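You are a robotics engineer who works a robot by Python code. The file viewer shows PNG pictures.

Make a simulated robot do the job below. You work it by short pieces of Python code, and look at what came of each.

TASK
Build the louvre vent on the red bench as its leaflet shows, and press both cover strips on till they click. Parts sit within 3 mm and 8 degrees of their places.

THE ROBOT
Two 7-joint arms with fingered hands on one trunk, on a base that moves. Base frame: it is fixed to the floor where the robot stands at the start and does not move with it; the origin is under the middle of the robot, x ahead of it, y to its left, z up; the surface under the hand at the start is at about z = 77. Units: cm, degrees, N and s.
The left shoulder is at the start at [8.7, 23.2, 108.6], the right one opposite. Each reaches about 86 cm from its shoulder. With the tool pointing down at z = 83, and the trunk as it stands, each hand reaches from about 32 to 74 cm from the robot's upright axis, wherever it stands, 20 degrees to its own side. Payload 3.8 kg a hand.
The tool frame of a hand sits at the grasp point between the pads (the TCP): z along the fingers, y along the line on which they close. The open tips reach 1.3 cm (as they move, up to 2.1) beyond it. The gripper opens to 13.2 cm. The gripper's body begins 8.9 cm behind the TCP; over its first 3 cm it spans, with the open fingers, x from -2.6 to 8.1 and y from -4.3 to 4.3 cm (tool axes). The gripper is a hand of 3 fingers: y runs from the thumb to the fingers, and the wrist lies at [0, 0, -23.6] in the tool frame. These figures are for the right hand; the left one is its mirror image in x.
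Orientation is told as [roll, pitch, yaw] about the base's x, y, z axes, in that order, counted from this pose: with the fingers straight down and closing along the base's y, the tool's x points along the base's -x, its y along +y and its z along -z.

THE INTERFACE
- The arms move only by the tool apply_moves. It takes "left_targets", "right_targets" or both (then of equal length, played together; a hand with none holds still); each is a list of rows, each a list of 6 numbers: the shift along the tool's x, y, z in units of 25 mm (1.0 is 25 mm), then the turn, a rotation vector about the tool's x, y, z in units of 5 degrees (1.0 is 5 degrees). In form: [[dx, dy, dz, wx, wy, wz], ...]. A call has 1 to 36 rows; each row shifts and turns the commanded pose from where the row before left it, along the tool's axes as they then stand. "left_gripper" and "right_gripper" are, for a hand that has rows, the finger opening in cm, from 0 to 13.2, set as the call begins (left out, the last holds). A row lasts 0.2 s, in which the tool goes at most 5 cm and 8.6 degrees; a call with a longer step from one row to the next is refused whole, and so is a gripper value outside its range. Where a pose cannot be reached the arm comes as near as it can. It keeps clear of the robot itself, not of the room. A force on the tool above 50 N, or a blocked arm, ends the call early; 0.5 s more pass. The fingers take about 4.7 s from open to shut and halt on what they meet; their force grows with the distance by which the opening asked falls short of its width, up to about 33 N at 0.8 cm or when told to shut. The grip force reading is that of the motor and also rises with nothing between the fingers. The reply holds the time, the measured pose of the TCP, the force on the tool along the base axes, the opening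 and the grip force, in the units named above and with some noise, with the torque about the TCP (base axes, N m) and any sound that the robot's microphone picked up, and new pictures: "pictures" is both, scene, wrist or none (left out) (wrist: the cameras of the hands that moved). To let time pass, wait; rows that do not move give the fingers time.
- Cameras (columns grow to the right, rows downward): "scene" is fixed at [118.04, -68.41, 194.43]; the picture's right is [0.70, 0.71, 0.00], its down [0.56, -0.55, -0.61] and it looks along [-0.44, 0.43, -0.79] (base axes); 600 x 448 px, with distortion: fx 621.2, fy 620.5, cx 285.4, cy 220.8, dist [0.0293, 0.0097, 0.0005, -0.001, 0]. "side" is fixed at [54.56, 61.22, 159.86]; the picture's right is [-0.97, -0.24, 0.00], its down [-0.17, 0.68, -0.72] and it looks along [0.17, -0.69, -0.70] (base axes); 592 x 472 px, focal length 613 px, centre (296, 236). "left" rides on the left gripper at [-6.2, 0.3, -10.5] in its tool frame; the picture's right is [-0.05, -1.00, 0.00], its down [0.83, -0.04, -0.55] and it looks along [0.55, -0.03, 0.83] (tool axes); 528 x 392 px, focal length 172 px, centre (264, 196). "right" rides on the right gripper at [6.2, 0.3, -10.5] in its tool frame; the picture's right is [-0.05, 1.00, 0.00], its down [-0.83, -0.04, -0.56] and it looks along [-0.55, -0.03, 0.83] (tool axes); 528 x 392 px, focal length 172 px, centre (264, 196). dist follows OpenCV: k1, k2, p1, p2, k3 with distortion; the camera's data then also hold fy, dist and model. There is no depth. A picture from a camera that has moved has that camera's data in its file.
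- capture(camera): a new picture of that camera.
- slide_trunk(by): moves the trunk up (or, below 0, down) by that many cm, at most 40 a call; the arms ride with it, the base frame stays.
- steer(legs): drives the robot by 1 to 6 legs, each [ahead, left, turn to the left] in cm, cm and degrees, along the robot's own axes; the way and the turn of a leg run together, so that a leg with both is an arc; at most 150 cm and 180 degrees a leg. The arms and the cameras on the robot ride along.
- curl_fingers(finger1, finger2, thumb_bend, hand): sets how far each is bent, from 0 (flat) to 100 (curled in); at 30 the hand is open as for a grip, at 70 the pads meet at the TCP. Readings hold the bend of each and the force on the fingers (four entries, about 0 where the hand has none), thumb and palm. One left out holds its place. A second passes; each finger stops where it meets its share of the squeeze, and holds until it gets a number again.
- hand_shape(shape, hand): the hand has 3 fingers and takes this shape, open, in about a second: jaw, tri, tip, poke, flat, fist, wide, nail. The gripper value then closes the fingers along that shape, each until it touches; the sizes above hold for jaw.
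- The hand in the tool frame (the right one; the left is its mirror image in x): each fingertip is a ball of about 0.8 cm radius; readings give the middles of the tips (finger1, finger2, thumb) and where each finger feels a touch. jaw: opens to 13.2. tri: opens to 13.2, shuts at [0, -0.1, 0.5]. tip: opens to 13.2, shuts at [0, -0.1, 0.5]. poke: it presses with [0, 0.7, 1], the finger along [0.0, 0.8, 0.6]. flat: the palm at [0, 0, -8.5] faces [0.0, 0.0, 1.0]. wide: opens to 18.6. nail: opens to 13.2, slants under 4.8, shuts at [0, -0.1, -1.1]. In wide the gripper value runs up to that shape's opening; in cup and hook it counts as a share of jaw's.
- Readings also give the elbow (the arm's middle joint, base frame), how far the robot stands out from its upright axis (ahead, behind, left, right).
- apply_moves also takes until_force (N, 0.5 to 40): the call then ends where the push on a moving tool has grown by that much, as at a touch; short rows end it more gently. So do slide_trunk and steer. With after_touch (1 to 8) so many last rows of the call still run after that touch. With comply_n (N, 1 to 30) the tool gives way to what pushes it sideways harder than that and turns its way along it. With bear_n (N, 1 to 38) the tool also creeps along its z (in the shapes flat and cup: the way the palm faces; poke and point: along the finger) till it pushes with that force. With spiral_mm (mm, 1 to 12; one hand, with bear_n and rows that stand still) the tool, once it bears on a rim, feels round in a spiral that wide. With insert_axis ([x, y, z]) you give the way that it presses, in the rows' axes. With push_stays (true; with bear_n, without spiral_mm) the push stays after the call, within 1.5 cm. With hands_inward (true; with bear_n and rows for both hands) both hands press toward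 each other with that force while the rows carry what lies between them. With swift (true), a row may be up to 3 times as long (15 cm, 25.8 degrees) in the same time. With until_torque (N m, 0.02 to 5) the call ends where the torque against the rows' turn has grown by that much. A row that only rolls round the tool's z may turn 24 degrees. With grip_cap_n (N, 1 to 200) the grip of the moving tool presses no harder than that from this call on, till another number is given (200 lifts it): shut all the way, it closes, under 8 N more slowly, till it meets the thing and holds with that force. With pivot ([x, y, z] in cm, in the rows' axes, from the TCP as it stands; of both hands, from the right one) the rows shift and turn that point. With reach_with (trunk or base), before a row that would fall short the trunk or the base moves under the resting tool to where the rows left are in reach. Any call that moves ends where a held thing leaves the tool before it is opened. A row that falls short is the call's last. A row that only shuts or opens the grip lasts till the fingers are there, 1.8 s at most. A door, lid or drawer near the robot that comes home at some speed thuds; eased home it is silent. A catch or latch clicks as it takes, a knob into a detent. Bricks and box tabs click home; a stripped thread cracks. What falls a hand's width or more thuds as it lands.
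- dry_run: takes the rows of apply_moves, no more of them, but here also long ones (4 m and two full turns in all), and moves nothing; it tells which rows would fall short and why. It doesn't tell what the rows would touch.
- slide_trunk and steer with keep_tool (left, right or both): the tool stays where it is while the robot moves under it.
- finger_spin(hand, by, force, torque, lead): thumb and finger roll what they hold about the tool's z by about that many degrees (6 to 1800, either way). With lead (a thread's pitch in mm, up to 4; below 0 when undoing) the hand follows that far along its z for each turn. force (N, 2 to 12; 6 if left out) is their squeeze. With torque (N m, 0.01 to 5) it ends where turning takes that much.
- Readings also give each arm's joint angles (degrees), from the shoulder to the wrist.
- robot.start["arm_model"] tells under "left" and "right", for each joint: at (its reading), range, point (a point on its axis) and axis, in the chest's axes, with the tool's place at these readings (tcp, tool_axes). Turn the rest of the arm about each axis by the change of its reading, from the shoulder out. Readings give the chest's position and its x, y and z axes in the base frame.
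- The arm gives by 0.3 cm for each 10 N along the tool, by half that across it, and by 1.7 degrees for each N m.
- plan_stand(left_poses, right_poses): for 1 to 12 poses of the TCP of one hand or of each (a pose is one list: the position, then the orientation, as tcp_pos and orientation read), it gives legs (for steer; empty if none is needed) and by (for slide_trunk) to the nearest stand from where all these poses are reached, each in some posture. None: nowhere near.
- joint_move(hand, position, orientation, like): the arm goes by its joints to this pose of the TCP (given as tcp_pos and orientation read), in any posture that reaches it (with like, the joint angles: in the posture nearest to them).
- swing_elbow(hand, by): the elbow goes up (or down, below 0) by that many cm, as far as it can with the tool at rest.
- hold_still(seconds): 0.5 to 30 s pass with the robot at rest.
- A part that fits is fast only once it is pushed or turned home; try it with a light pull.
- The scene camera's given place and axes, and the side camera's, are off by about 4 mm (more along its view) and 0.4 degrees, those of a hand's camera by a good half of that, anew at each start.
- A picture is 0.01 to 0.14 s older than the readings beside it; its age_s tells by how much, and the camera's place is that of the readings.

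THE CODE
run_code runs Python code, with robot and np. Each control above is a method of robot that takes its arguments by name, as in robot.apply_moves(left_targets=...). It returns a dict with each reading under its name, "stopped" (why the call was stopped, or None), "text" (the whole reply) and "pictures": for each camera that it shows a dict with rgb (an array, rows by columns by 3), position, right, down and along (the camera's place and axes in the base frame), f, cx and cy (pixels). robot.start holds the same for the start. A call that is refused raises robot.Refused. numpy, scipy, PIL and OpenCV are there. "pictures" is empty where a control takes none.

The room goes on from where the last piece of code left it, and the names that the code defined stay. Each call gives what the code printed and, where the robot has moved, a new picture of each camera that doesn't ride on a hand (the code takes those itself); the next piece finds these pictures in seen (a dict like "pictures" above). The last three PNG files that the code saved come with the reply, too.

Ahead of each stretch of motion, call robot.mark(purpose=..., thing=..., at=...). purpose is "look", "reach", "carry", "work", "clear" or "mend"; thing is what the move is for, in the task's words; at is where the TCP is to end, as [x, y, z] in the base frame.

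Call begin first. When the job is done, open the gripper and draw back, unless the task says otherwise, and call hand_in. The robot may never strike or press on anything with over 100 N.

Request:
begin()

```text
The code runs in /workdir/runs/start0.
time_s: 0.0
left_tcp_pos: [37.19, -1.37, 107.12]
left_orientation: [0.0, 0.0, 0.0]
left_wrist_force: [0.1, -0.8, 0.0]
left_ft_torque: [0.02, 0.01, 0.03]
left_grip_width: 13.18
left_grip_force: 0.0
left_shape: jaw
left_bend: [30.0, 30.0, 30.0]
left_finger forces: [0.0, 0.1, 0.0, 0.0, 0.1, 0.1]
left_fingertips: [[-1.21, 7.37, 0.47], [1.19, 7.39, 0.45], [-0.05, -7.53, 0.43]]
left_joint angles: [138.8, 43.3, -65.0, 102.2, -60.9, 102.0, 5.6]
left_elbow: [37.38, 27.48, 123.23]
right_tcp_pos: [42.3, -34.08, 105.54]
right_orientation: [0.0, -0.1, 0.0]
right_wrist_force: [0.4, -0.1, -0.3]
right_ft_torque: [-0.07, 0.0, 0.01]
right_grip_width: 13.17
right_grip_force: 0.1
right_shape: jaw
right_bend: [30.0, 30.0, 30.0]
right_finger forces: [0.0, 0.1, 0.1, 0.1, 0.0, 0.0]
right_fingertips: [[1.3, 7.4, 0.48], [-1.21, 7.42, 0.56], [-0.09, -7.53, 0.43]]
right_joint angles: [104.4, 94.1, -41.6, 108.0, 112.9, -115.2, -42.5]
right_elbow: [22.47, -51.78, 115.7]
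trunk travel left (down, up): [-37.2, 11.0]
robot x, y, heading: [-0.25, 0.19, -0.0]
stands out: [47.5, 28.0, 33.3, 58.6]
chest position: [4.12, -0.02, 107.12]
chest axes: [[0.8905, 0.0, -0.455], [0.0, 1.0, 0.0], [0.455, 0.0, 0.8905]]
at 0 s; pictures: scene, side
```

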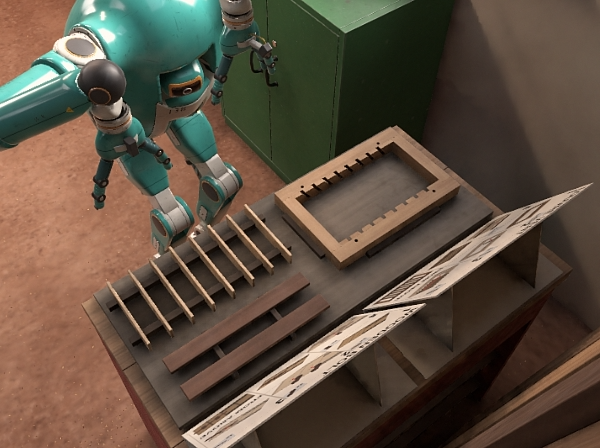

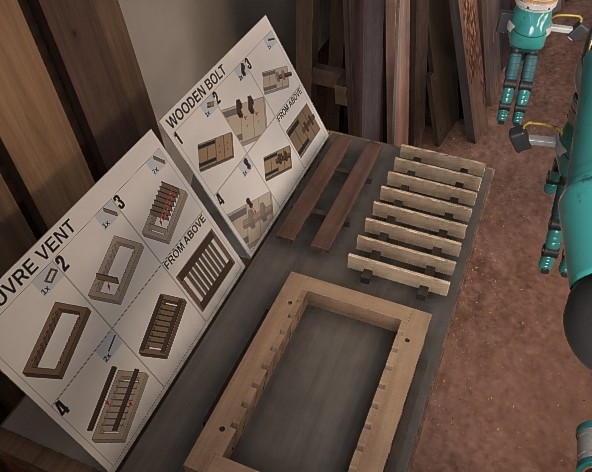

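```python
from PIL import Image
import cv2, os
print(robot.start.keys())
P={}
for c in ['scene','side','left','right']:
    r=robot.capture(camera=c)
    P[c]=r['pictures'][c]
    print(c,{k:v for k,v in P[c].items() if k!='rgb'})
def save(img,name,s=2,box=None):
    if box is not None:
        img=img[box[1]:box[3],box[0]:box[2]]
    im=cv2.resize(np.ascontiguousarray(img),None,fx=s,fy=s,interpolation=cv2.INTER_CUBIC)
    Image.fromarray(im).save(name)
save(P['side']['rgb'],'a.png',4,(0,120,280,472))
save(P['left']['rgb'],'b.png',2)
save(P['right']['rgb'],'c.png',2)
print(robot.start['arm_model'])
```

```text
dict_keys(['stopped', 'text', 'time_s', 'left_tcp_pos', 'left_orientation', 'left_wrist_force', 'left_ft_torque', 'left_grip_width', 'left_grip_force', 'left_shape', 'left_bend', 'left_finger forces', 'left_fingertips', 'left_joint angles', 'left_elbow', 'right_tcp_pos', 'right_orientation', 'right_wrist_force', 'right_ft_torque', 'right_grip_width', 'right_grip_force', 'right_shape', 'right_bend', 'right_finger forces', 'right_fingertips', 'right_joint angles', 'right_elbow', 'trunk travel left (down, up)', 'robot x, y, heading', 'stands out', 'chest position', 'chest axes', 'pictures', 'arm_model'])
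scene {'position': array([118.04, -68.41, 194.43]), 'right': array([0.7022, 0.712 , 0.    ]), 'down': array([ 0.5618, -0.554 , -0.6144]), 'along': array([-0.4374,  0.4314, -0.789 ]), 'f': 621.2, 'cx': 285.4, 'cy': 220.8, 'fy': 620.5, 'dist': array([ 0.0293,  0.0097,  0.0005, -0.001 ,  0.    ]), 'model': 'radial', 'age_s': 0.035}
side {'position': array([ 54.56,  61.22, 159.86]), 'right': array([-0.9698, -0.2439,  0.    ]), 'down': array([-0.1705,  0.6779, -0.7151]), 'along': array([ 0.1744, -0.6935, -0.699 ]), 'f': 613.4, 'cx': 296.0, 'cy': 236.0, 'age_s': 0.041}
left {'position': array([ 43.54,  -1.03, 117.54]), 'right': array([ 0.053 , -0.9986, -0.0015]), 'down': array([-0.8303, -0.0449,  0.5555]), 'along': array([-0.5548, -0.0282, -0.8315]), 'f': 171.6, 'cx': 264.0, 'cy': 196.0, 'age_s': 0.025}
right {'position': array([ 36.14, -33.66, 116.22]), 'right': array([ 5.240e-02,  9.987e-01, -1.000e-04]), 'down': array([ 0.8301, -0.0436,  0.5559]), 'along': array([ 0.5551, -0.0291, -0.8312]), 'f': 171.6, 'cx': 264.0, 'cy': 196.0, 'age_s': 0.037}
{'left': {'at': [138.78, 43.29, -64.98, 102.16, -60.95, 101.99, 5.56], 'range': [[-66.0, 170.0], [-23.0, 147.0], [-147.0, 147.0], [2.0, 144.0], [-164.0, 164.0], [-115.0, 115.0], [-172.0, 172.0]], 'point': [[2.0, 17.39, 0.0], [3.34, 23.23, 3.41], [9.07, 25.37, 10.91], [22.26, 27.55, 29.33], [22.23, 18.32, 33.12], [18.61, -1.38, 36.0], [21.12, -1.38, 31.1]], 'axis': [[0.0, -0.9553, -0.2955], [-0.7521, -0.1948, 0.6296], [-0.5918, -0.2207, -0.7753], [0.8042, -0.2278, -0.549], [0.1788, 0.9736, -0.142], [0.886, -0.0966, 0.4535], [-0.4556, 0.0001, 0.8902]], 'slides': [False, False, False, False, False, False, False], 'tcp': [29.38, -1.38, 14.96], 'tool_axes': [[-0.8902, -0.0004, -0.4556], [-0.0003, 1.0, -0.0003], [0.4556, -0.0001, -0.8902]]},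 'right': {'at': [104.4, 94.09, -41.59, 107.96, 112.94, -115.17, -42.5], 'range': [[-66.0, 170.0], [-23.0, 147.0], [-147.0, 147.0], [2.0, 144.0], [-164.0, 164.0], [-115.0, 115.0], [-172.0, 172.0]], 'point': [[2.0, -17.39, 0.0], [3.98, -23.54, 2.43], [6.1, -32.38, 5.74], [12.36, -51.8, 15.82], [16.72, -47.65, 23.77], [23.82, -34.14, 37.06], [26.33, -34.14, 32.16]], 'axis': [[0.0, -0.9553, 0.2955], [0.2487, -0.2862, -0.9253], [0.2196, -0.9138, 0.3417], [-0.8707, -0.0255, 0.4912], [0.351, 0.6674, 0.6568], [0.6567, -0.6755, 0.3354], [0.4549, 0.0001, -0.8906]], 'slides': [False, False, False, False, False, False, False], 'tcp': [34.57, -34.14, 16.01], 'tool_axes': [[-0.8906, -0.0001, -0.4549], [-0.0001, 1.0, 0.0], [0.4549, 0.0001, -0.8906]]}}
at 0 s; pictures: a.png, b.png, c.png
```

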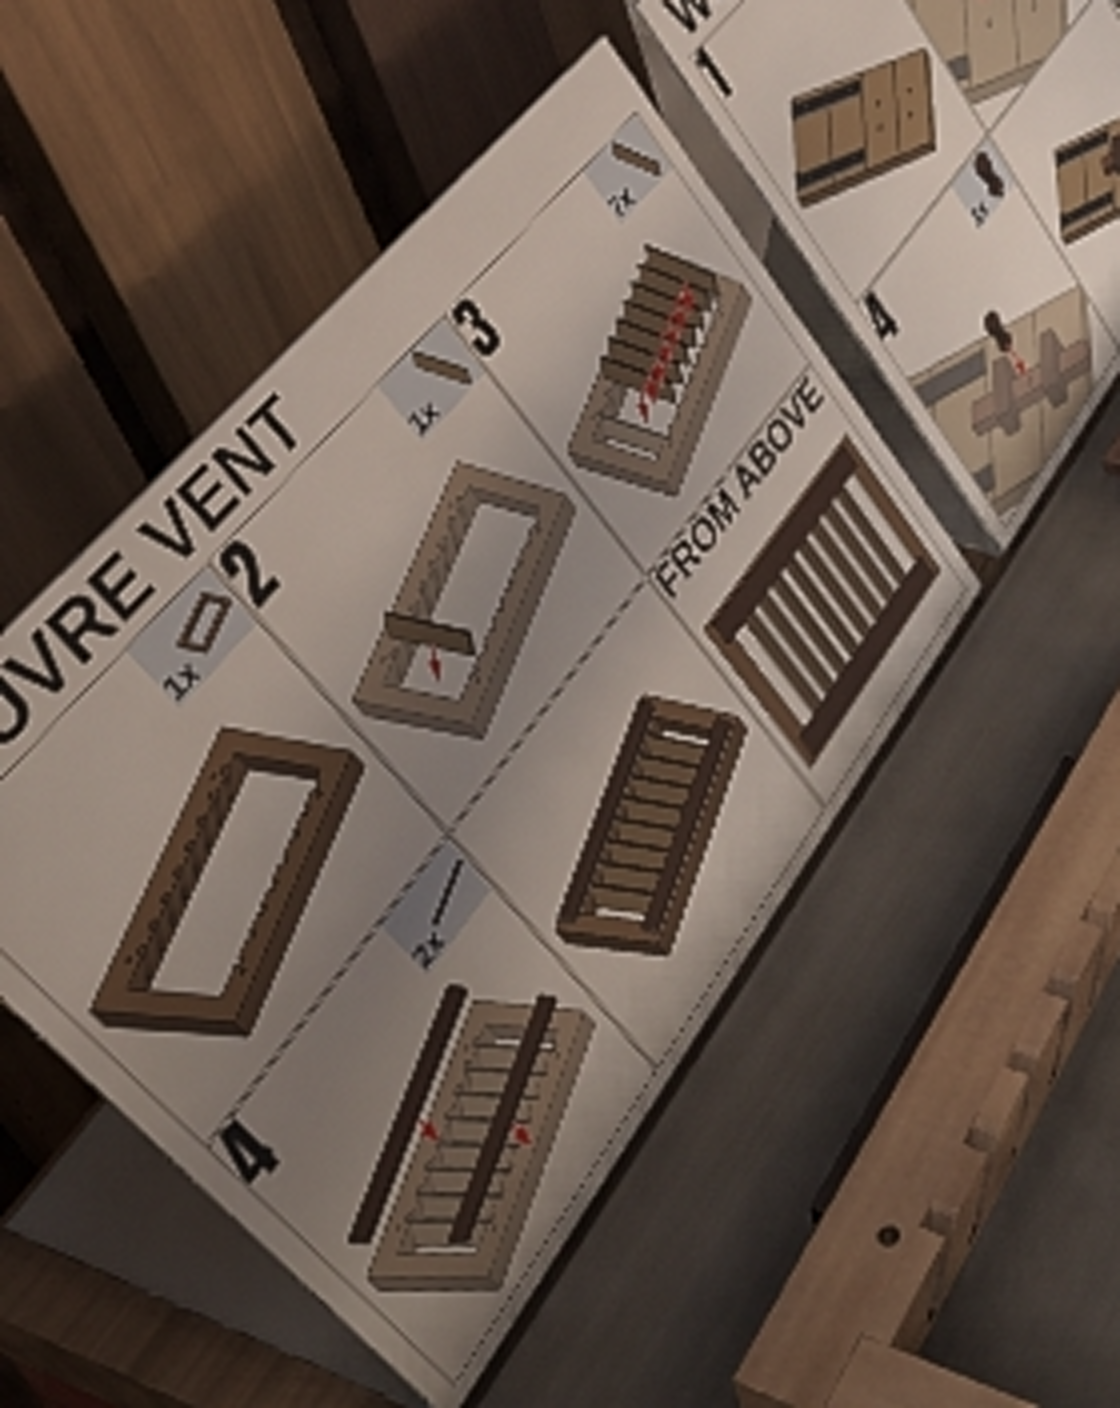

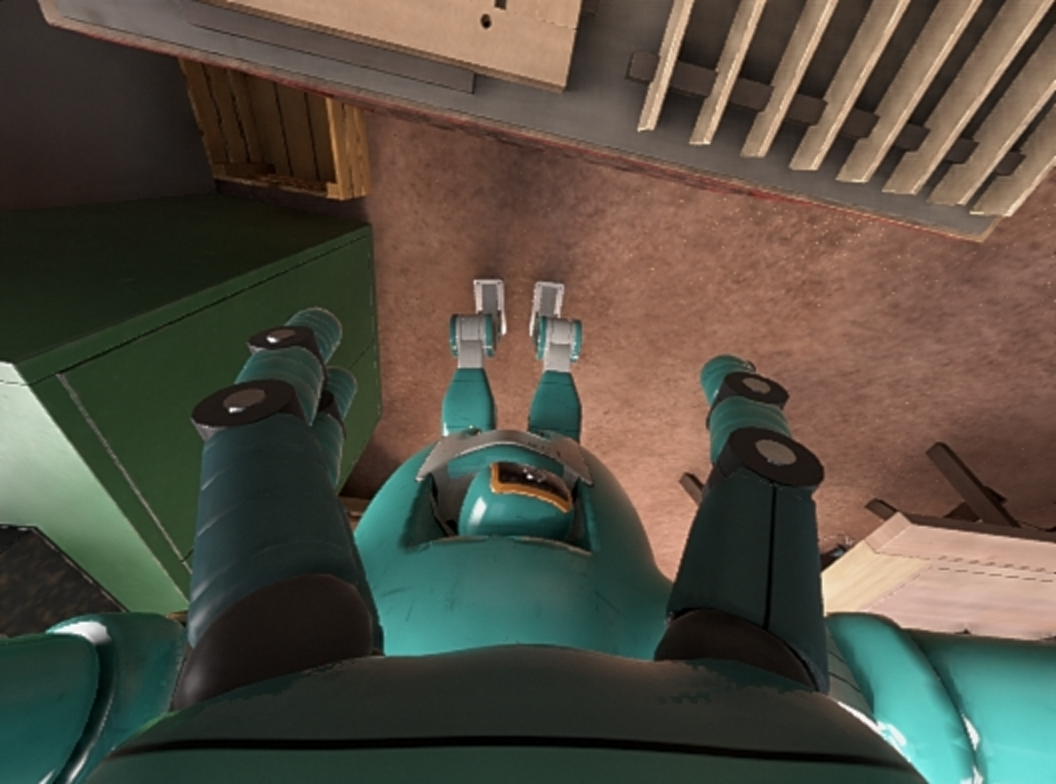

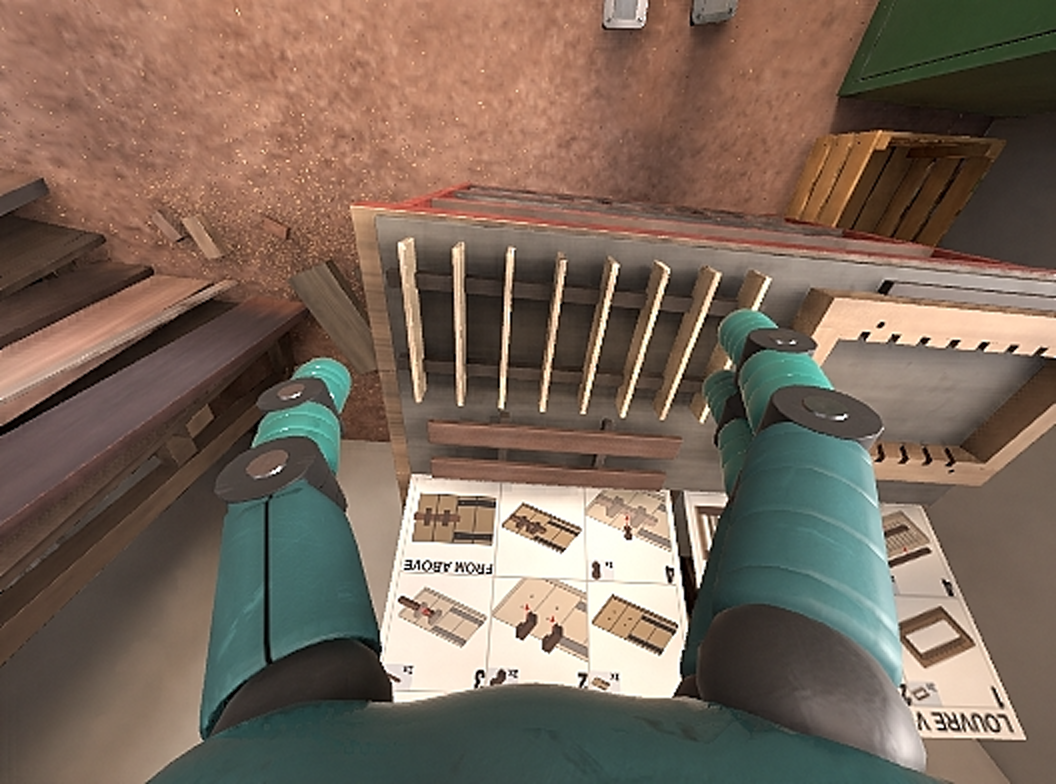

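```python
def avg(c,n=8):
    acc=None
    for i in range(n):
        p=robot.capture(camera=c)['pictures'][c]
        a=p['rgb'].astype(np.float32)
        acc=a if acc is None else acc+a
    q=dict(p); q['rgb']=np.clip(acc/n,0,255).astype(np.uint8); q['f32']=acc/n
    return q
P0={c:avg(c,12) for c in ['scene','side','left','right']}
save(P0['scene']['rgb'],'a.png',6,(265,115,475,285))
save(P0['side']['rgb'],'b.png',5,(170,255,450,472))
save(P0['scene']['rgb'],'c.png',5,(90,190,350,420))
print(robot.capture(camera='side')['text'])
```

```text
taken
at 0 s; pictures: a.png, b.png, c.png
```

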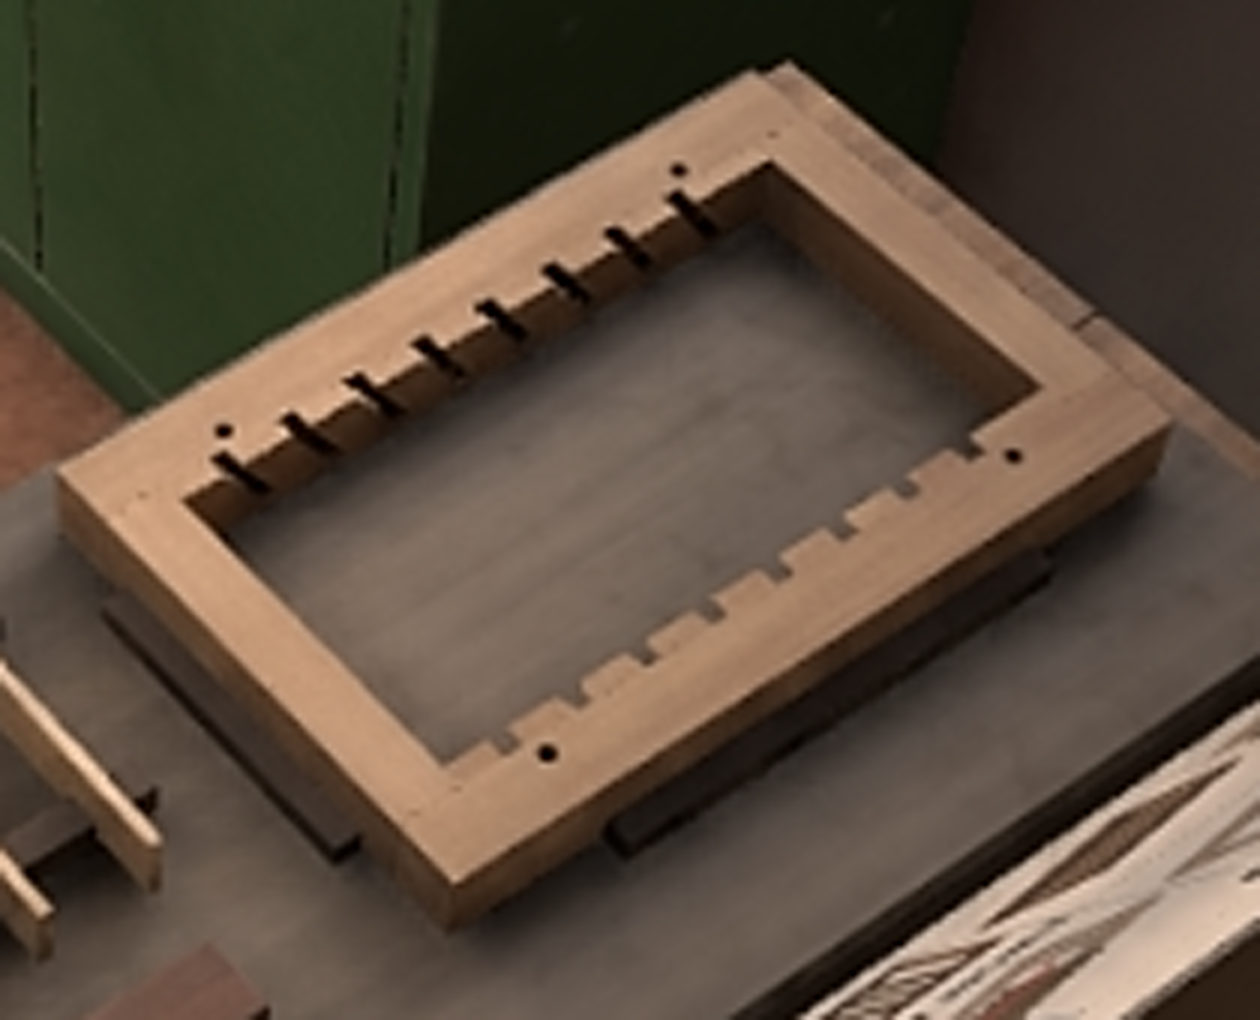

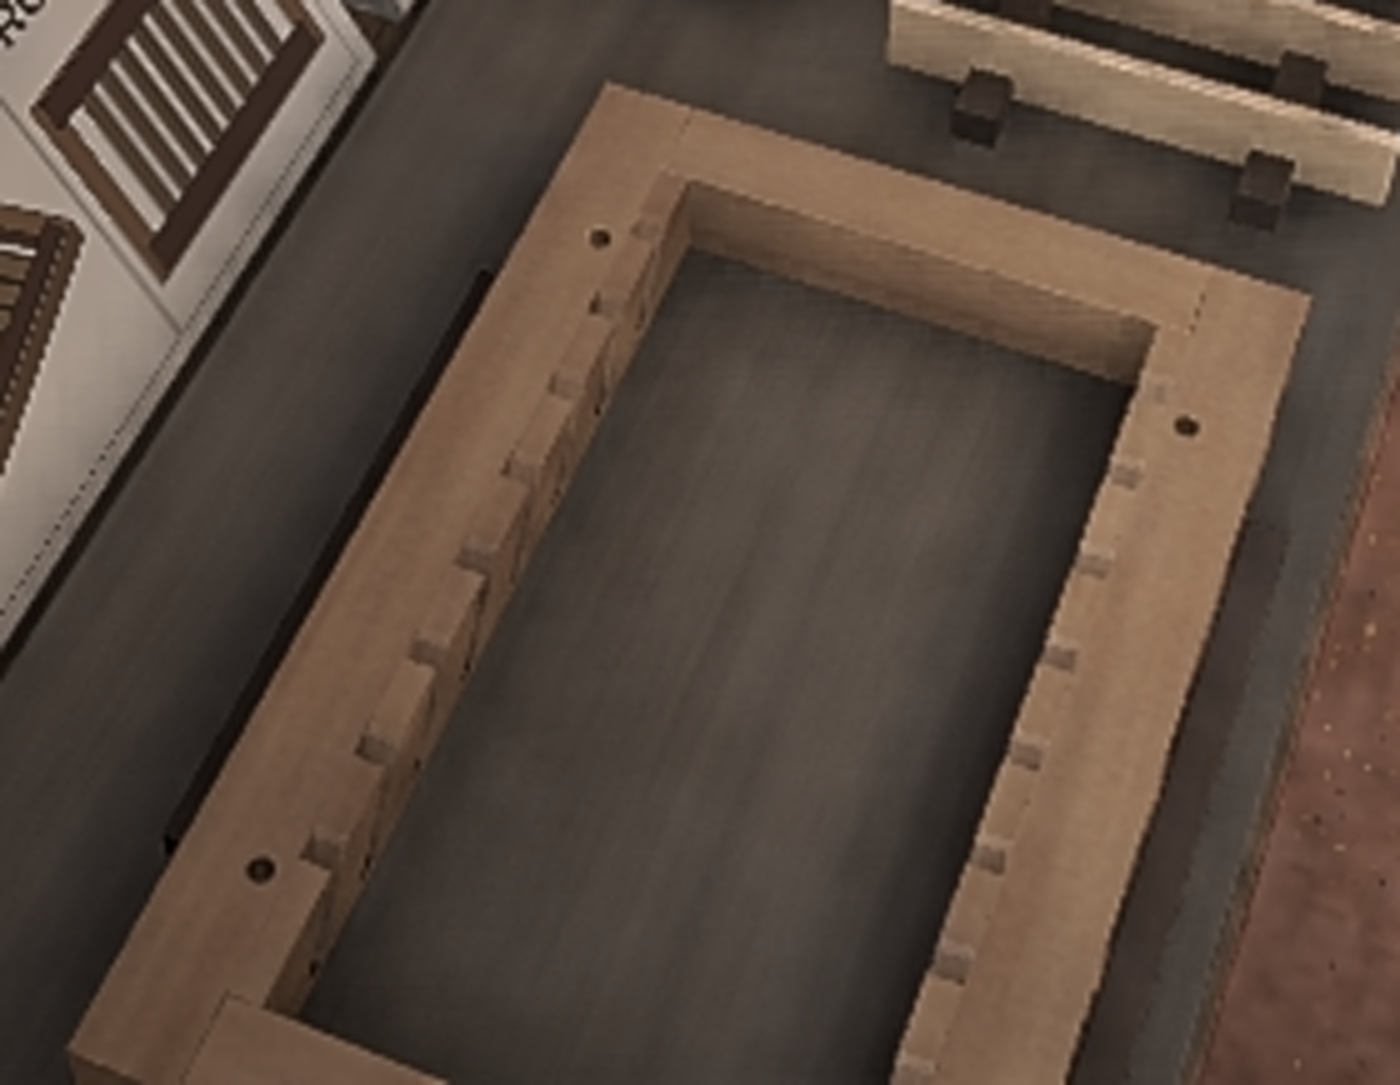

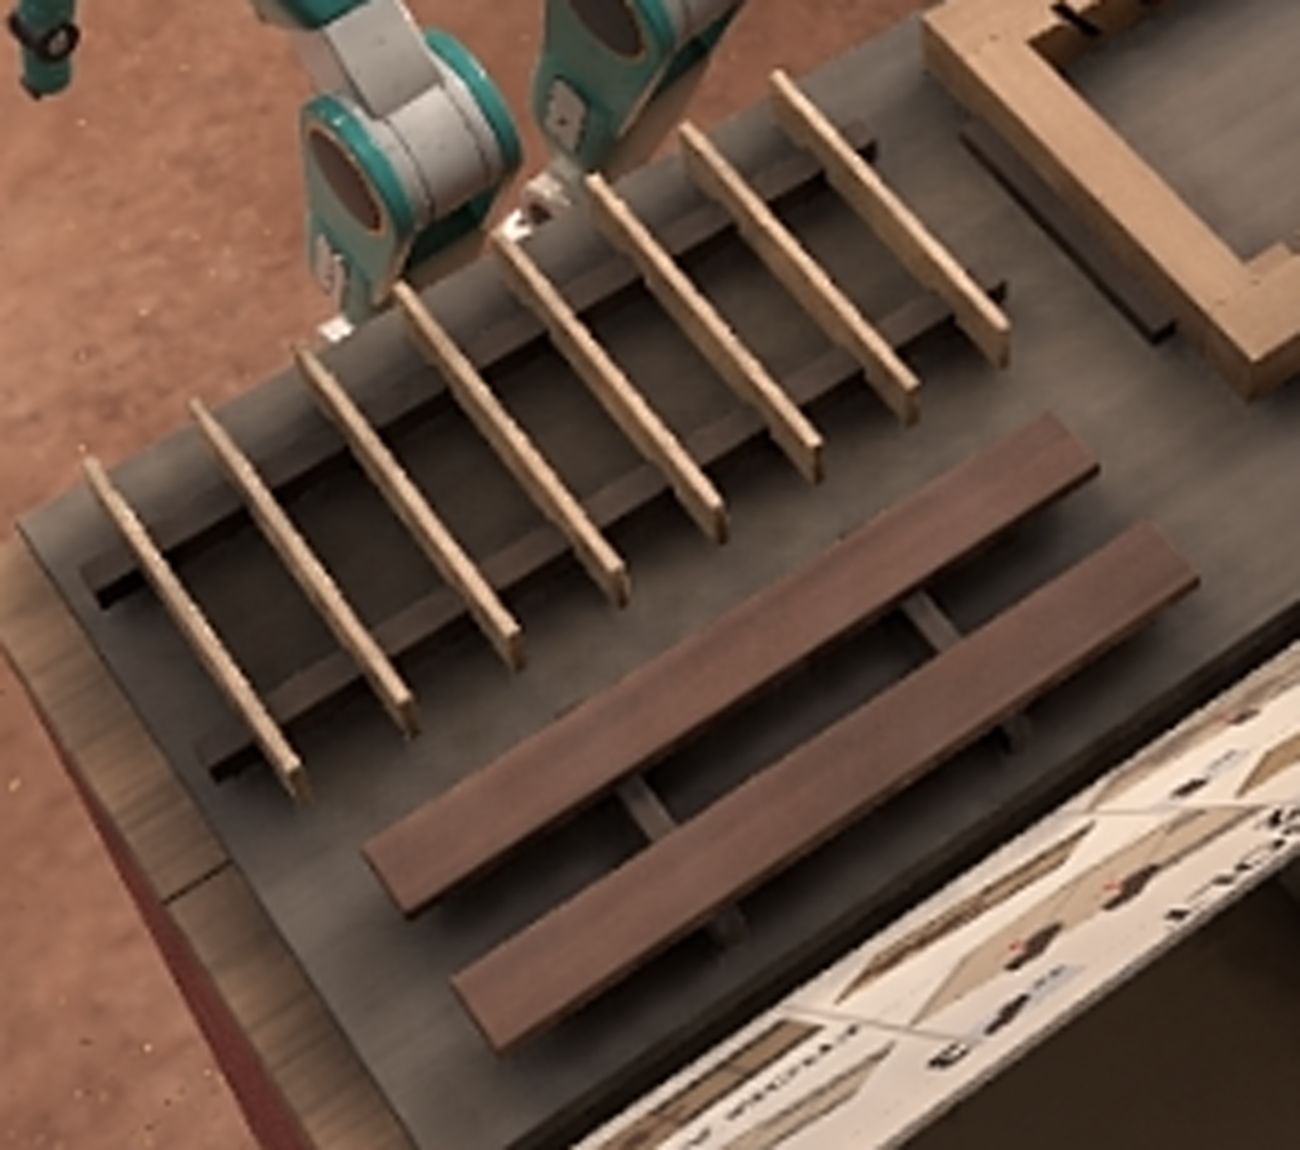

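```python
np.set_printoptions(precision=2,suppress=True,linewidth=150)
def ray(c,uv):
    u,v=uv
    fy=c.get('fy',c['f'])
    if 'dist' in c and c['dist'] is not None:
        K=np.array([[c['f'],0,c['cx']],[0,fy,c['cy']],[0,0,1]])
        x,y=cv2.undistortPoints(np.array([[[u,v]]],float),K,np.array(c['dist']))[0,0]
    else:
        x,y=(u-c['cx'])/c['f'],(v-c['cy'])/fy
    d=x*np.array(c['right'])+y*np.array(c['down'])+np.array(c['along'])
    return np.array(c['position'],float),d/np.linalg.norm(d)
def proj(c,X):
    X=np.atleast_2d(np.array(X,float))-c['position']
    z=X@c['along'];x=X@c['right']/z;y=X@c['down']/z
    if 'dist' in c and c['dist'] is not None:
        k1,k2,p1,p2,k3=c['dist'];r2=x*x+y*y
        s=1+k1*r2+k2*r2**2+k3*r2**3
        x,y=x*s+2*p1*x*y+p2*(r2+2*x*x),y*s+p1*(r2+2*y*y)+2*p2*x*y
    return np.stack([c['cx']+c['f']*x,c['cy']+c.get('fy',c['f'])*y],-1)
def tri(obs):
    A=np.zeros((3,3));b=np.zeros(3);rs=[]
    for c,uv in obs:
        o,d=ray(c,uv);M=np.eye(3)-np.outer(d,d);A+=M;b+=M@o;rs.append((o,M))
    X=np.linalg.solve(A,b)
    return X,[round(float(np.linalg.norm(M@(X-o))),2) for o,M in rs]
def onz(c,uv,z):
    o,d=ray(c,uv);return o+d*(z-o[2])/d[2]
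def U(p,s,b): return (p[0]/s+b[0],p[1]/s+b[1])
sc=lambda p:U(p,6,(265,115)); sd=lambda p:U(p,5,(170,255))
pairs={'o_far_-y':((452,885),(608,80)),'o_near_-y':((58,470),(1312,297)),'o_far_+y':((1172,422),(70,1048)),
'i_far_-y':((443,767),(693,180)),'i_near_-y':((183,500),(1157,322)),'i_far_+y':((1043,387),(265,1010)),
'h_far_-y':((547,753),(600,238)),'h_near_-y':((224,431),(1186,427)),'h_far_+y':((1013,456),(260,870))}
for k,(a,b) in pairs.items():
    print(k,tri([(P0['scene'],sc(a)),(P0['side'],sd(b))]))
save(P0['side']['rgb'],'a.png',6,(265,125,505,310))
save(P0['right']['rgb'],'b.png',7,(185,100,395,250))
save(P0['left']['rgb'],'c.png',4,(170,0,528,130))
```

```text
o_far_-y (array([72.53, -6.89, 82.66]), [0.07, 0.07])
o_near_-y (array([48.42, -3.33, 82.67]), [0.02, 0.02])
o_far_+y (array([77.66, 29.67, 82.85]), [0.14, 0.14])
i_far_-y (array([68.73, -3.24, 82.66]), [0.1, 0.1])
i_near_-y (array([53.07, -1.01, 82.82]), [0.0, 0.0])
i_far_+y (array([73.02, 27.48, 82.95]), [0.11, 0.11])
h_far_-y (array([71.05, -0.06, 82.74]), [0.08, 0.08])
h_near_-y (array([51.68,  2.73, 82.75]), [0.02, 0.02])
h_far_+y (array([74.42, 23.73, 82.95]), [0.07, 0.07])
at 0 s; pictures: a.png, b.png, c.png
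```

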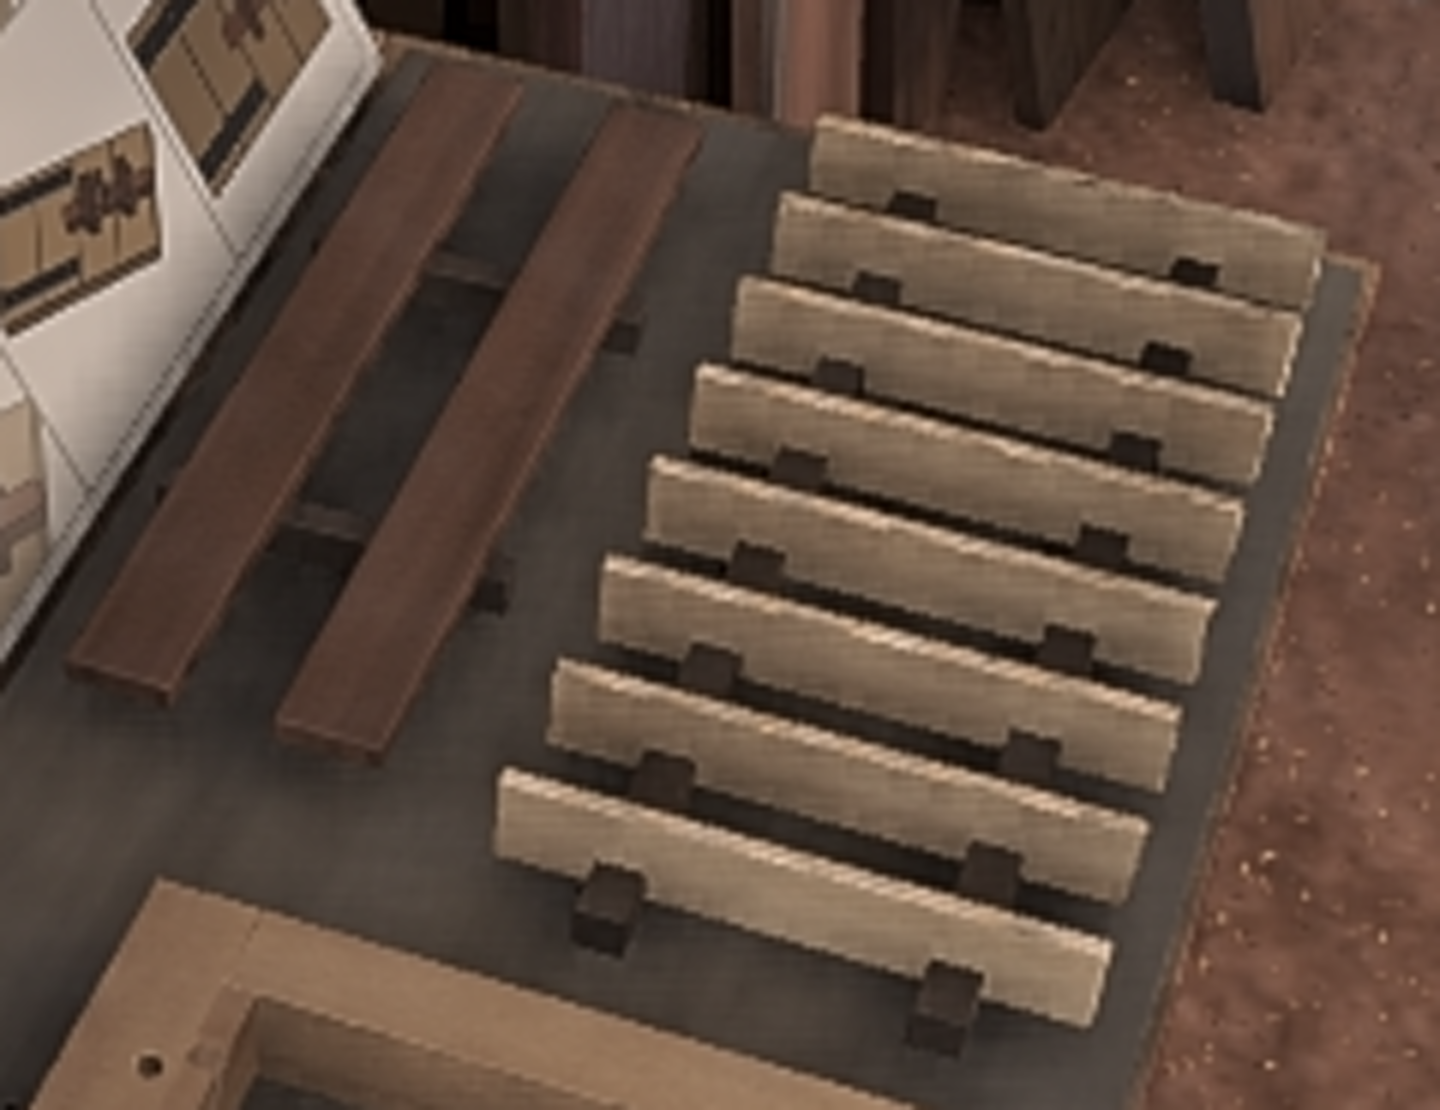

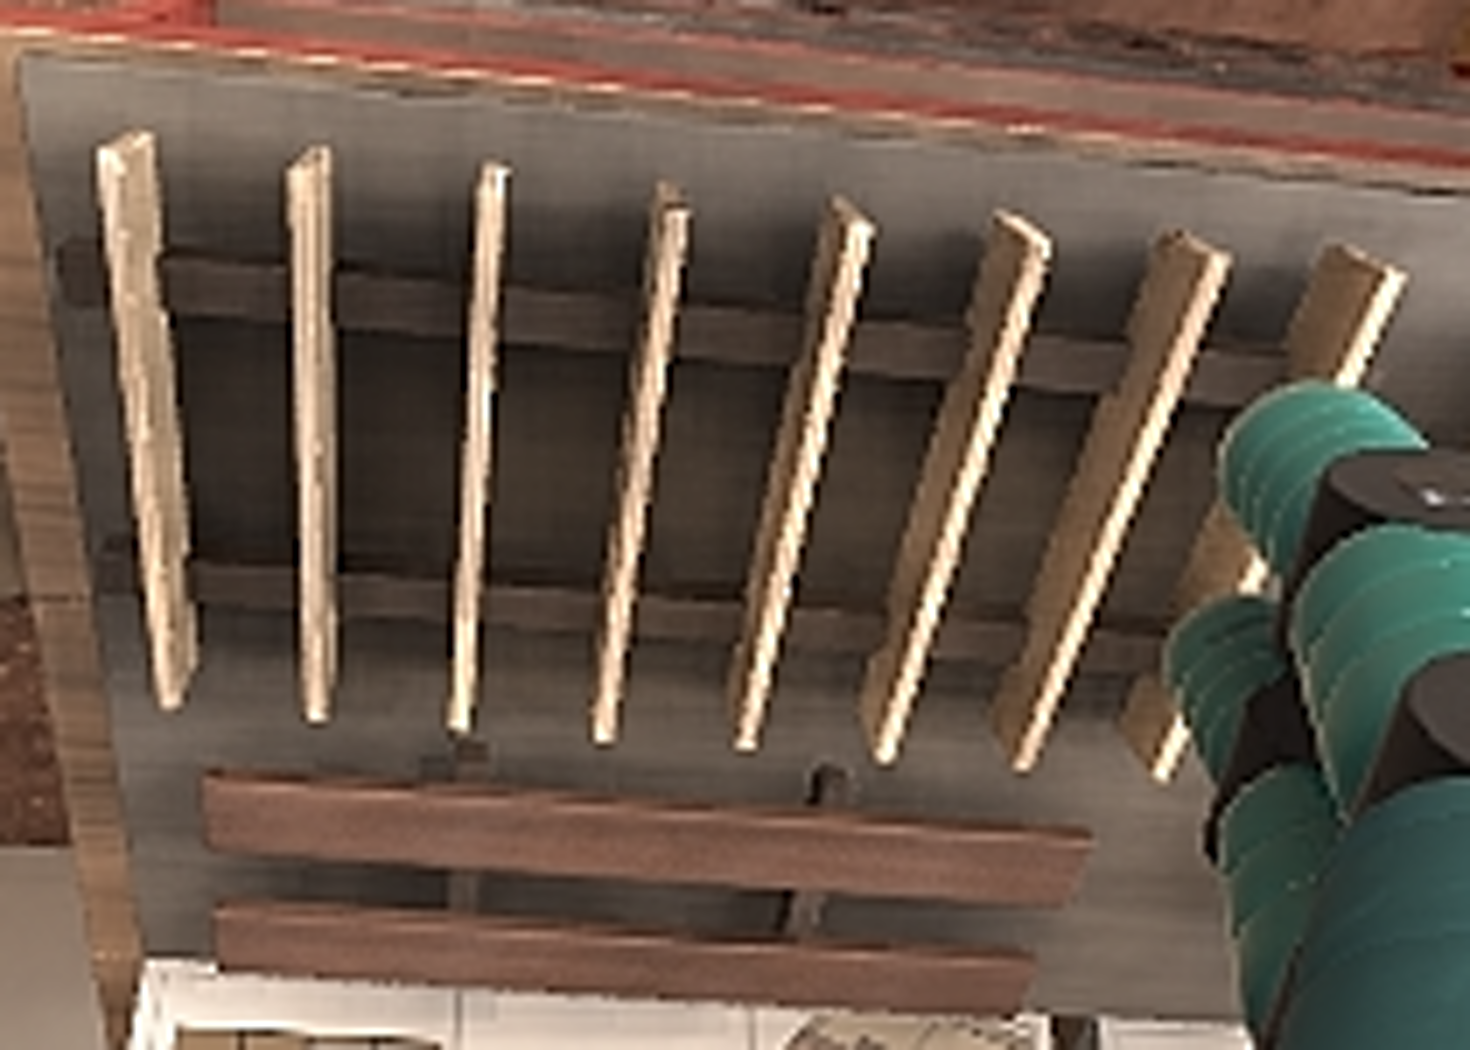

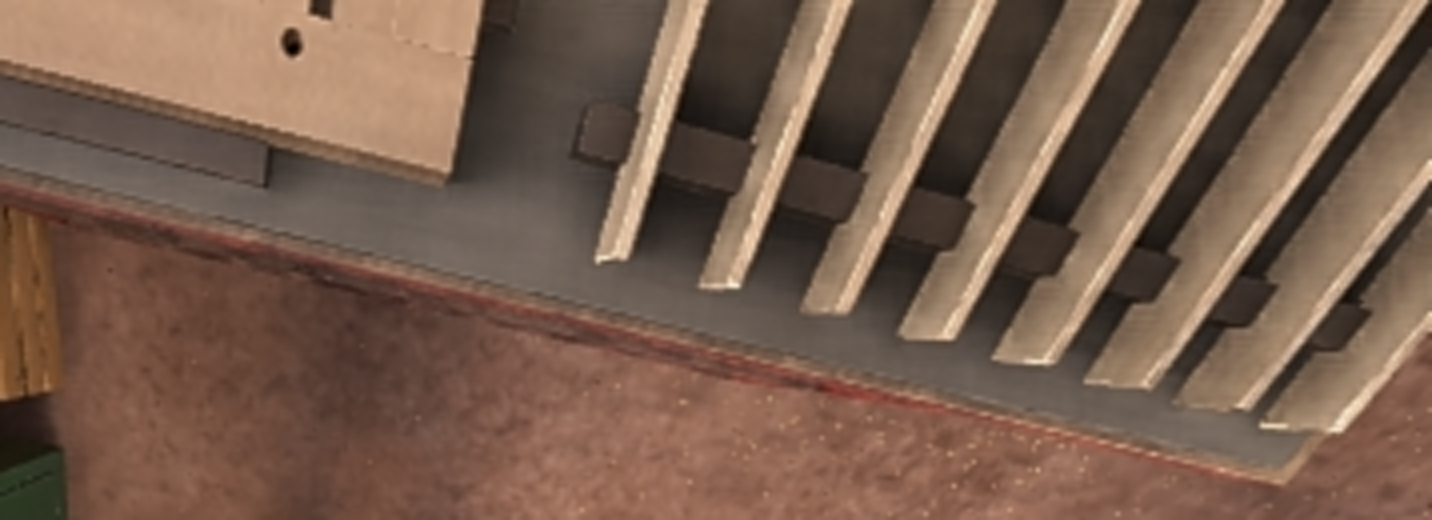

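```python
sc2=lambda p:U(p,5,(90,190)); sd2=lambda p:U(p,6,(265,125)); rt=lambda p:U(p,7,(185,100)); lf=lambda p:U(p,4,(170,0))
scn=[(777,73),(686,125),(594,176),(499,231),(400,285),(300,343),(196,402),(90,461)]
scf=[(1005,327),(913,387),(817,446),(719,507),(619,570),(513,635),(405,702),(294,771)]
sdf=[(503,772),(557,664),(605,560),(651,461),(697,369),(740,281),(780,197),(819,119)]
sdn=[(1112,945),(1149,826),(1182,712),(1215,605),(1245,507),(1274,410),(1303,319),(1327,233)]
rtn=[(1397,270),(1220,256),(1040,243),(862,225),(678,210),(495,185),(300,168),(110,150)]
rtf=[(1160,781),(1021,772),(884,765),(745,751),(603,744),(460,732),(317,722),(170,709)]
for i in range(8):
    n,_=tri([(P0['scene'],sc2(scn[i])),(P0['side'],sd2(sdn[i]))]);f,_=tri([(P0['scene'],sc2(scf[i])),(P0['side'],sd2(sdf[i]))])
    n3,e1=tri([(P0['scene'],sc2(scn[i])),(P0['side'],sd2(sdn[i])),(P0['right'],rt(rtn[i]))]);f3,e2=tri([(P0['scene'],sc2(scf[i])),(P0['side'],sd2(sdf[i])),(P0['right'],rt(rtf[i]))])
    print(i,n,f,np.linalg.norm(f-n).round(2),np.degrees(np.arctan2(*(f-n)[[1,0]])).round(2),'|',n3,e1,f3,e2)
print('bottom S0 far',tri([(P0['scene'],sc2((1006,365))),(P0['side'],sd2((496,852)))]))
st={'A near +y':((1050,412),(386,748)),'A far +y':((1101,462),(274,718)),'A near -y':((360,848),(705,118)),'A far -y':((407,908),(615,98)),
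'B near +y':((1148,520),(173,688)),'B far +y':((1200,575),(64,660)),'B near -y':((450,983),(524,82)),'B far -y':((500,1048),(437,62))}
for k,(a,b) in st.items(): print(k,tri([(P0['scene'],sc2(a)),(P0['side'],sd2(b))]))
print('mat corner',tri([(P0['scene'],sc2((18,523))),(P0['side'],sd2((1365,268))),(P0['right'],rt((20,55))),(P0['left'],lf((1280,472)))]))
print('hole',tri([(P0['scene'],sc((224,431))),(P0['side'],sd((1186,427))),(P0['left'],lf((292,42)))]), onz(P0['left'],lf((292,42)),82.75))
save(P0['right']['rgb'],'a.png',9,(390,125,528,260))
```

```text
0 [ 46.18 -10.67  82.84] [ 63.79 -13.22  82.77] 17.8 -8.25 | [ 46.29 -10.83  82.78] [0.18, 0.18, 0.29] [ 63.94 -13.37  82.86] [0.11, 0.23, 0.29]
1 [ 45.45 -15.65  82.7 ] [ 63.11 -18.19  82.6 ] 17.84 -8.18 | [ 45.61 -15.79  82.73] [0.13, 0.23, 0.3] [ 63.28 -18.33  82.76] [0.08, 0.3, 0.33]
2 [ 44.78 -20.58  82.72] [ 62.44 -23.16  82.57] 17.85 -8.31 | [ 44.96 -20.74  82.77] [0.14, 0.26, 0.34] [ 62.63 -23.26  82.8 ] [0.04, 0.32, 0.34]
3 [ 44.08 -25.58  82.64] [ 61.77 -28.12  82.57] 17.88 -8.19 | [ 44.26 -25.67  82.74] [0.06, 0.26, 0.28] [ 61.91 -28.19  82.74] [0.02, 0.23, 0.24]
4 [ 43.33 -30.52  82.55] [ 61.07 -33.06  82.51] 17.92 -8.16 | [ 43.56 -30.6   82.71] [0.08, 0.29, 0.34] [ 61.25 -33.13  82.76] [0.01, 0.31, 0.31]
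5 [ 42.66 -35.53  82.52] [ 60.34 -38.08  82.46] 17.86 -8.23 | [ 42.81 -35.53  82.64] [0.03, 0.21, 0.19] [ 60.51 -38.1   82.71] [0.04, 0.29, 0.28]
6 [ 41.94 -40.54  82.48] [ 59.65 -43.08  82.44] 17.89 -8.16 | [ 42.1  -40.56  82.61] [0.05, 0.26, 0.23] [ 59.83 -43.03  82.71] [0.09, 0.28, 0.28]
7 [ 41.29 -45.47  82.51] [ 58.92 -48.05  82.37] 17.82 -8.3 | [ 41.43 -45.47  82.63] [0.04, 0.22, 0.19] [ 59.09 -47.99  82.63] [0.09, 0.28, 0.26]
bottom S0 far (array([ 63.75, -13.04,  79.55]), [0.0, 0.0])
A near +y (array([ 67.61, -14.43,  81.56]), [0.16, 0.16])
A far +y (array([ 71.05, -14.75,  81.7 ]), [0.1, 0.1])
A near -y (array([ 62.97, -48.1 ,  81.64]), [0.11, 0.11])
A far -y (array([ 66.29, -48.37,  81.75]), [0.11, 0.11])
B near +y (array([ 74.35, -15.36,  81.58]), [0.13, 0.13])
B far +y (array([ 77.79, -15.74,  81.61]), [0.05, 0.05])
B near -y (array([ 69.7 , -49.03,  81.41]), [0.1, 0.1])
B far -y (array([ 73.03, -49.32,  81.5 ]), [0.14, 0.14])
mat corner (array([ 39.49, -48.65,  78.84]), [0.14, 0.3, 0.19, 0.36])
hole (array([51.7 ,  2.61, 82.72]), [0.12, 0.1, 0.17]) [51.71  2.43 82.75]
at 0 s; pictures: a.png
```

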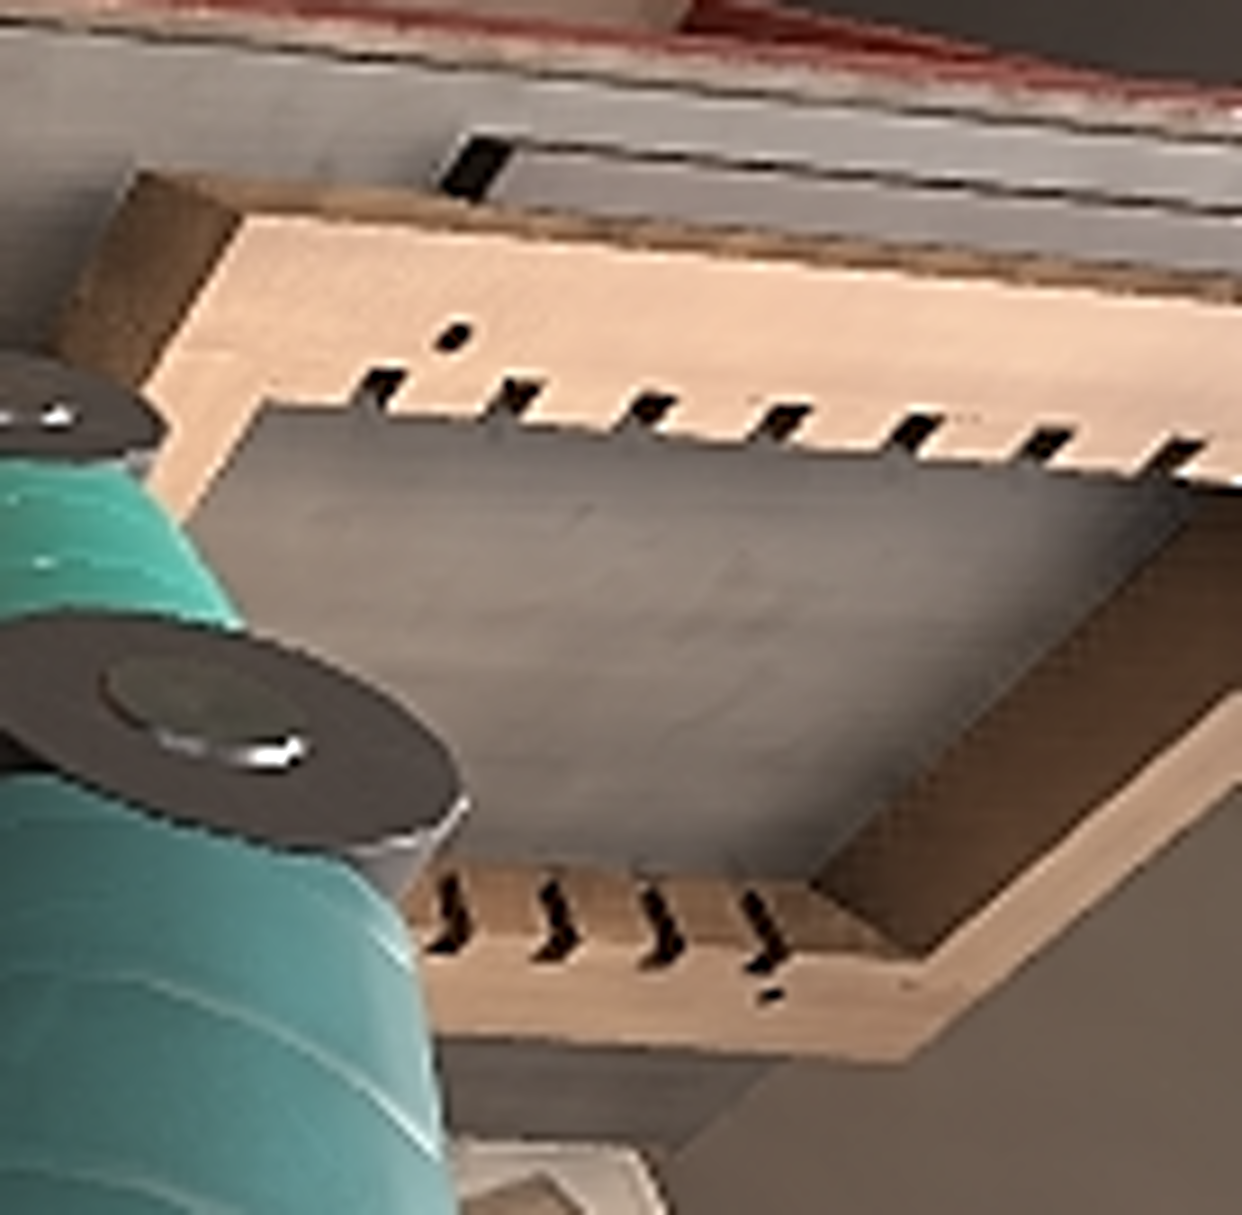

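```python
th=np.radians(-8.15)
A=np.array([np.cos(th),np.sin(th),0]);B=np.array([-np.sin(th),np.cos(th),0]);Z=np.array([0,0,1.])
C=np.array([(51.68+74.42)/2,(2.73+23.73)/2,82.82])
def rect(c,O,e1,e2,r1,r2,s=40,grid=True,gain=1.0):
    u=np.arange(r1[0]*s,r1[1]*s)/s+0.5/s;v=np.arange(r2[0]*s,r2[1]*s)/s+0.5/s
    uu,vv=np.meshgrid(u,v)
    X=O+uu[...,None]*e1+vv[...,None]*e2
    p=proj(c,X.reshape(-1,3)).reshape(*uu.shape,2).astype(np.float32)-0.5
    src=c.get('f32',c['rgb']).astype(np.float32)
    im=np.clip(cv2.remap(src,p[...,0],p[...,1],cv2.INTER_CUBIC)*gain,0,255).astype(np.uint8)
    if grid:
        for k in range(int(np.ceil(r1[0])),int(r1[1])+1):
            x=int((k-r1[0])*s);cv2.line(im,(x,0),(x,8),(0,255,255),1);cv2.putText(im,str(k),(x+1,20),0,0.35,(0,255,255),1)
            for m in range(int(np.ceil(r2[0])),int(r2[1])+1):
                y=int((m-r2[0])*s);cv2.circle(im,(x,y),1,(0,255,255),-1)
        for m in range(int(np.ceil(r2[0])),int(r2[1])+1):
            y=int((m-r2[0])*s);cv2.putText(im,str(m),(2,y+4),0,0.35,(0,255,0),1)
    return im
Image.fromarray(rect(P0['scene'],C,B,A,(-20,20),(-14,14),35)).save('a.png')
Image.fromarray(rect(P0['side'],C,B,A,(-20,20),(-14,14),35,gain=1.5)).save('b.png')
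w=[rect(P0['scene'],C-7.9*A,B,-Z,(-17,17),(-2,5),42,gain=2),rect(P0['side'],C+7.9*A,B,-Z,(-17,17),(-2,5),42,gain=2),rect(P0['right'],C+7.9*A,B,-Z,(-17,17),(-2,5),42)]
Image.fromarray(np.vstack(w)).save('c.png')
```

```text
at 0 s; pictures: a.png, b.png, c.png
```

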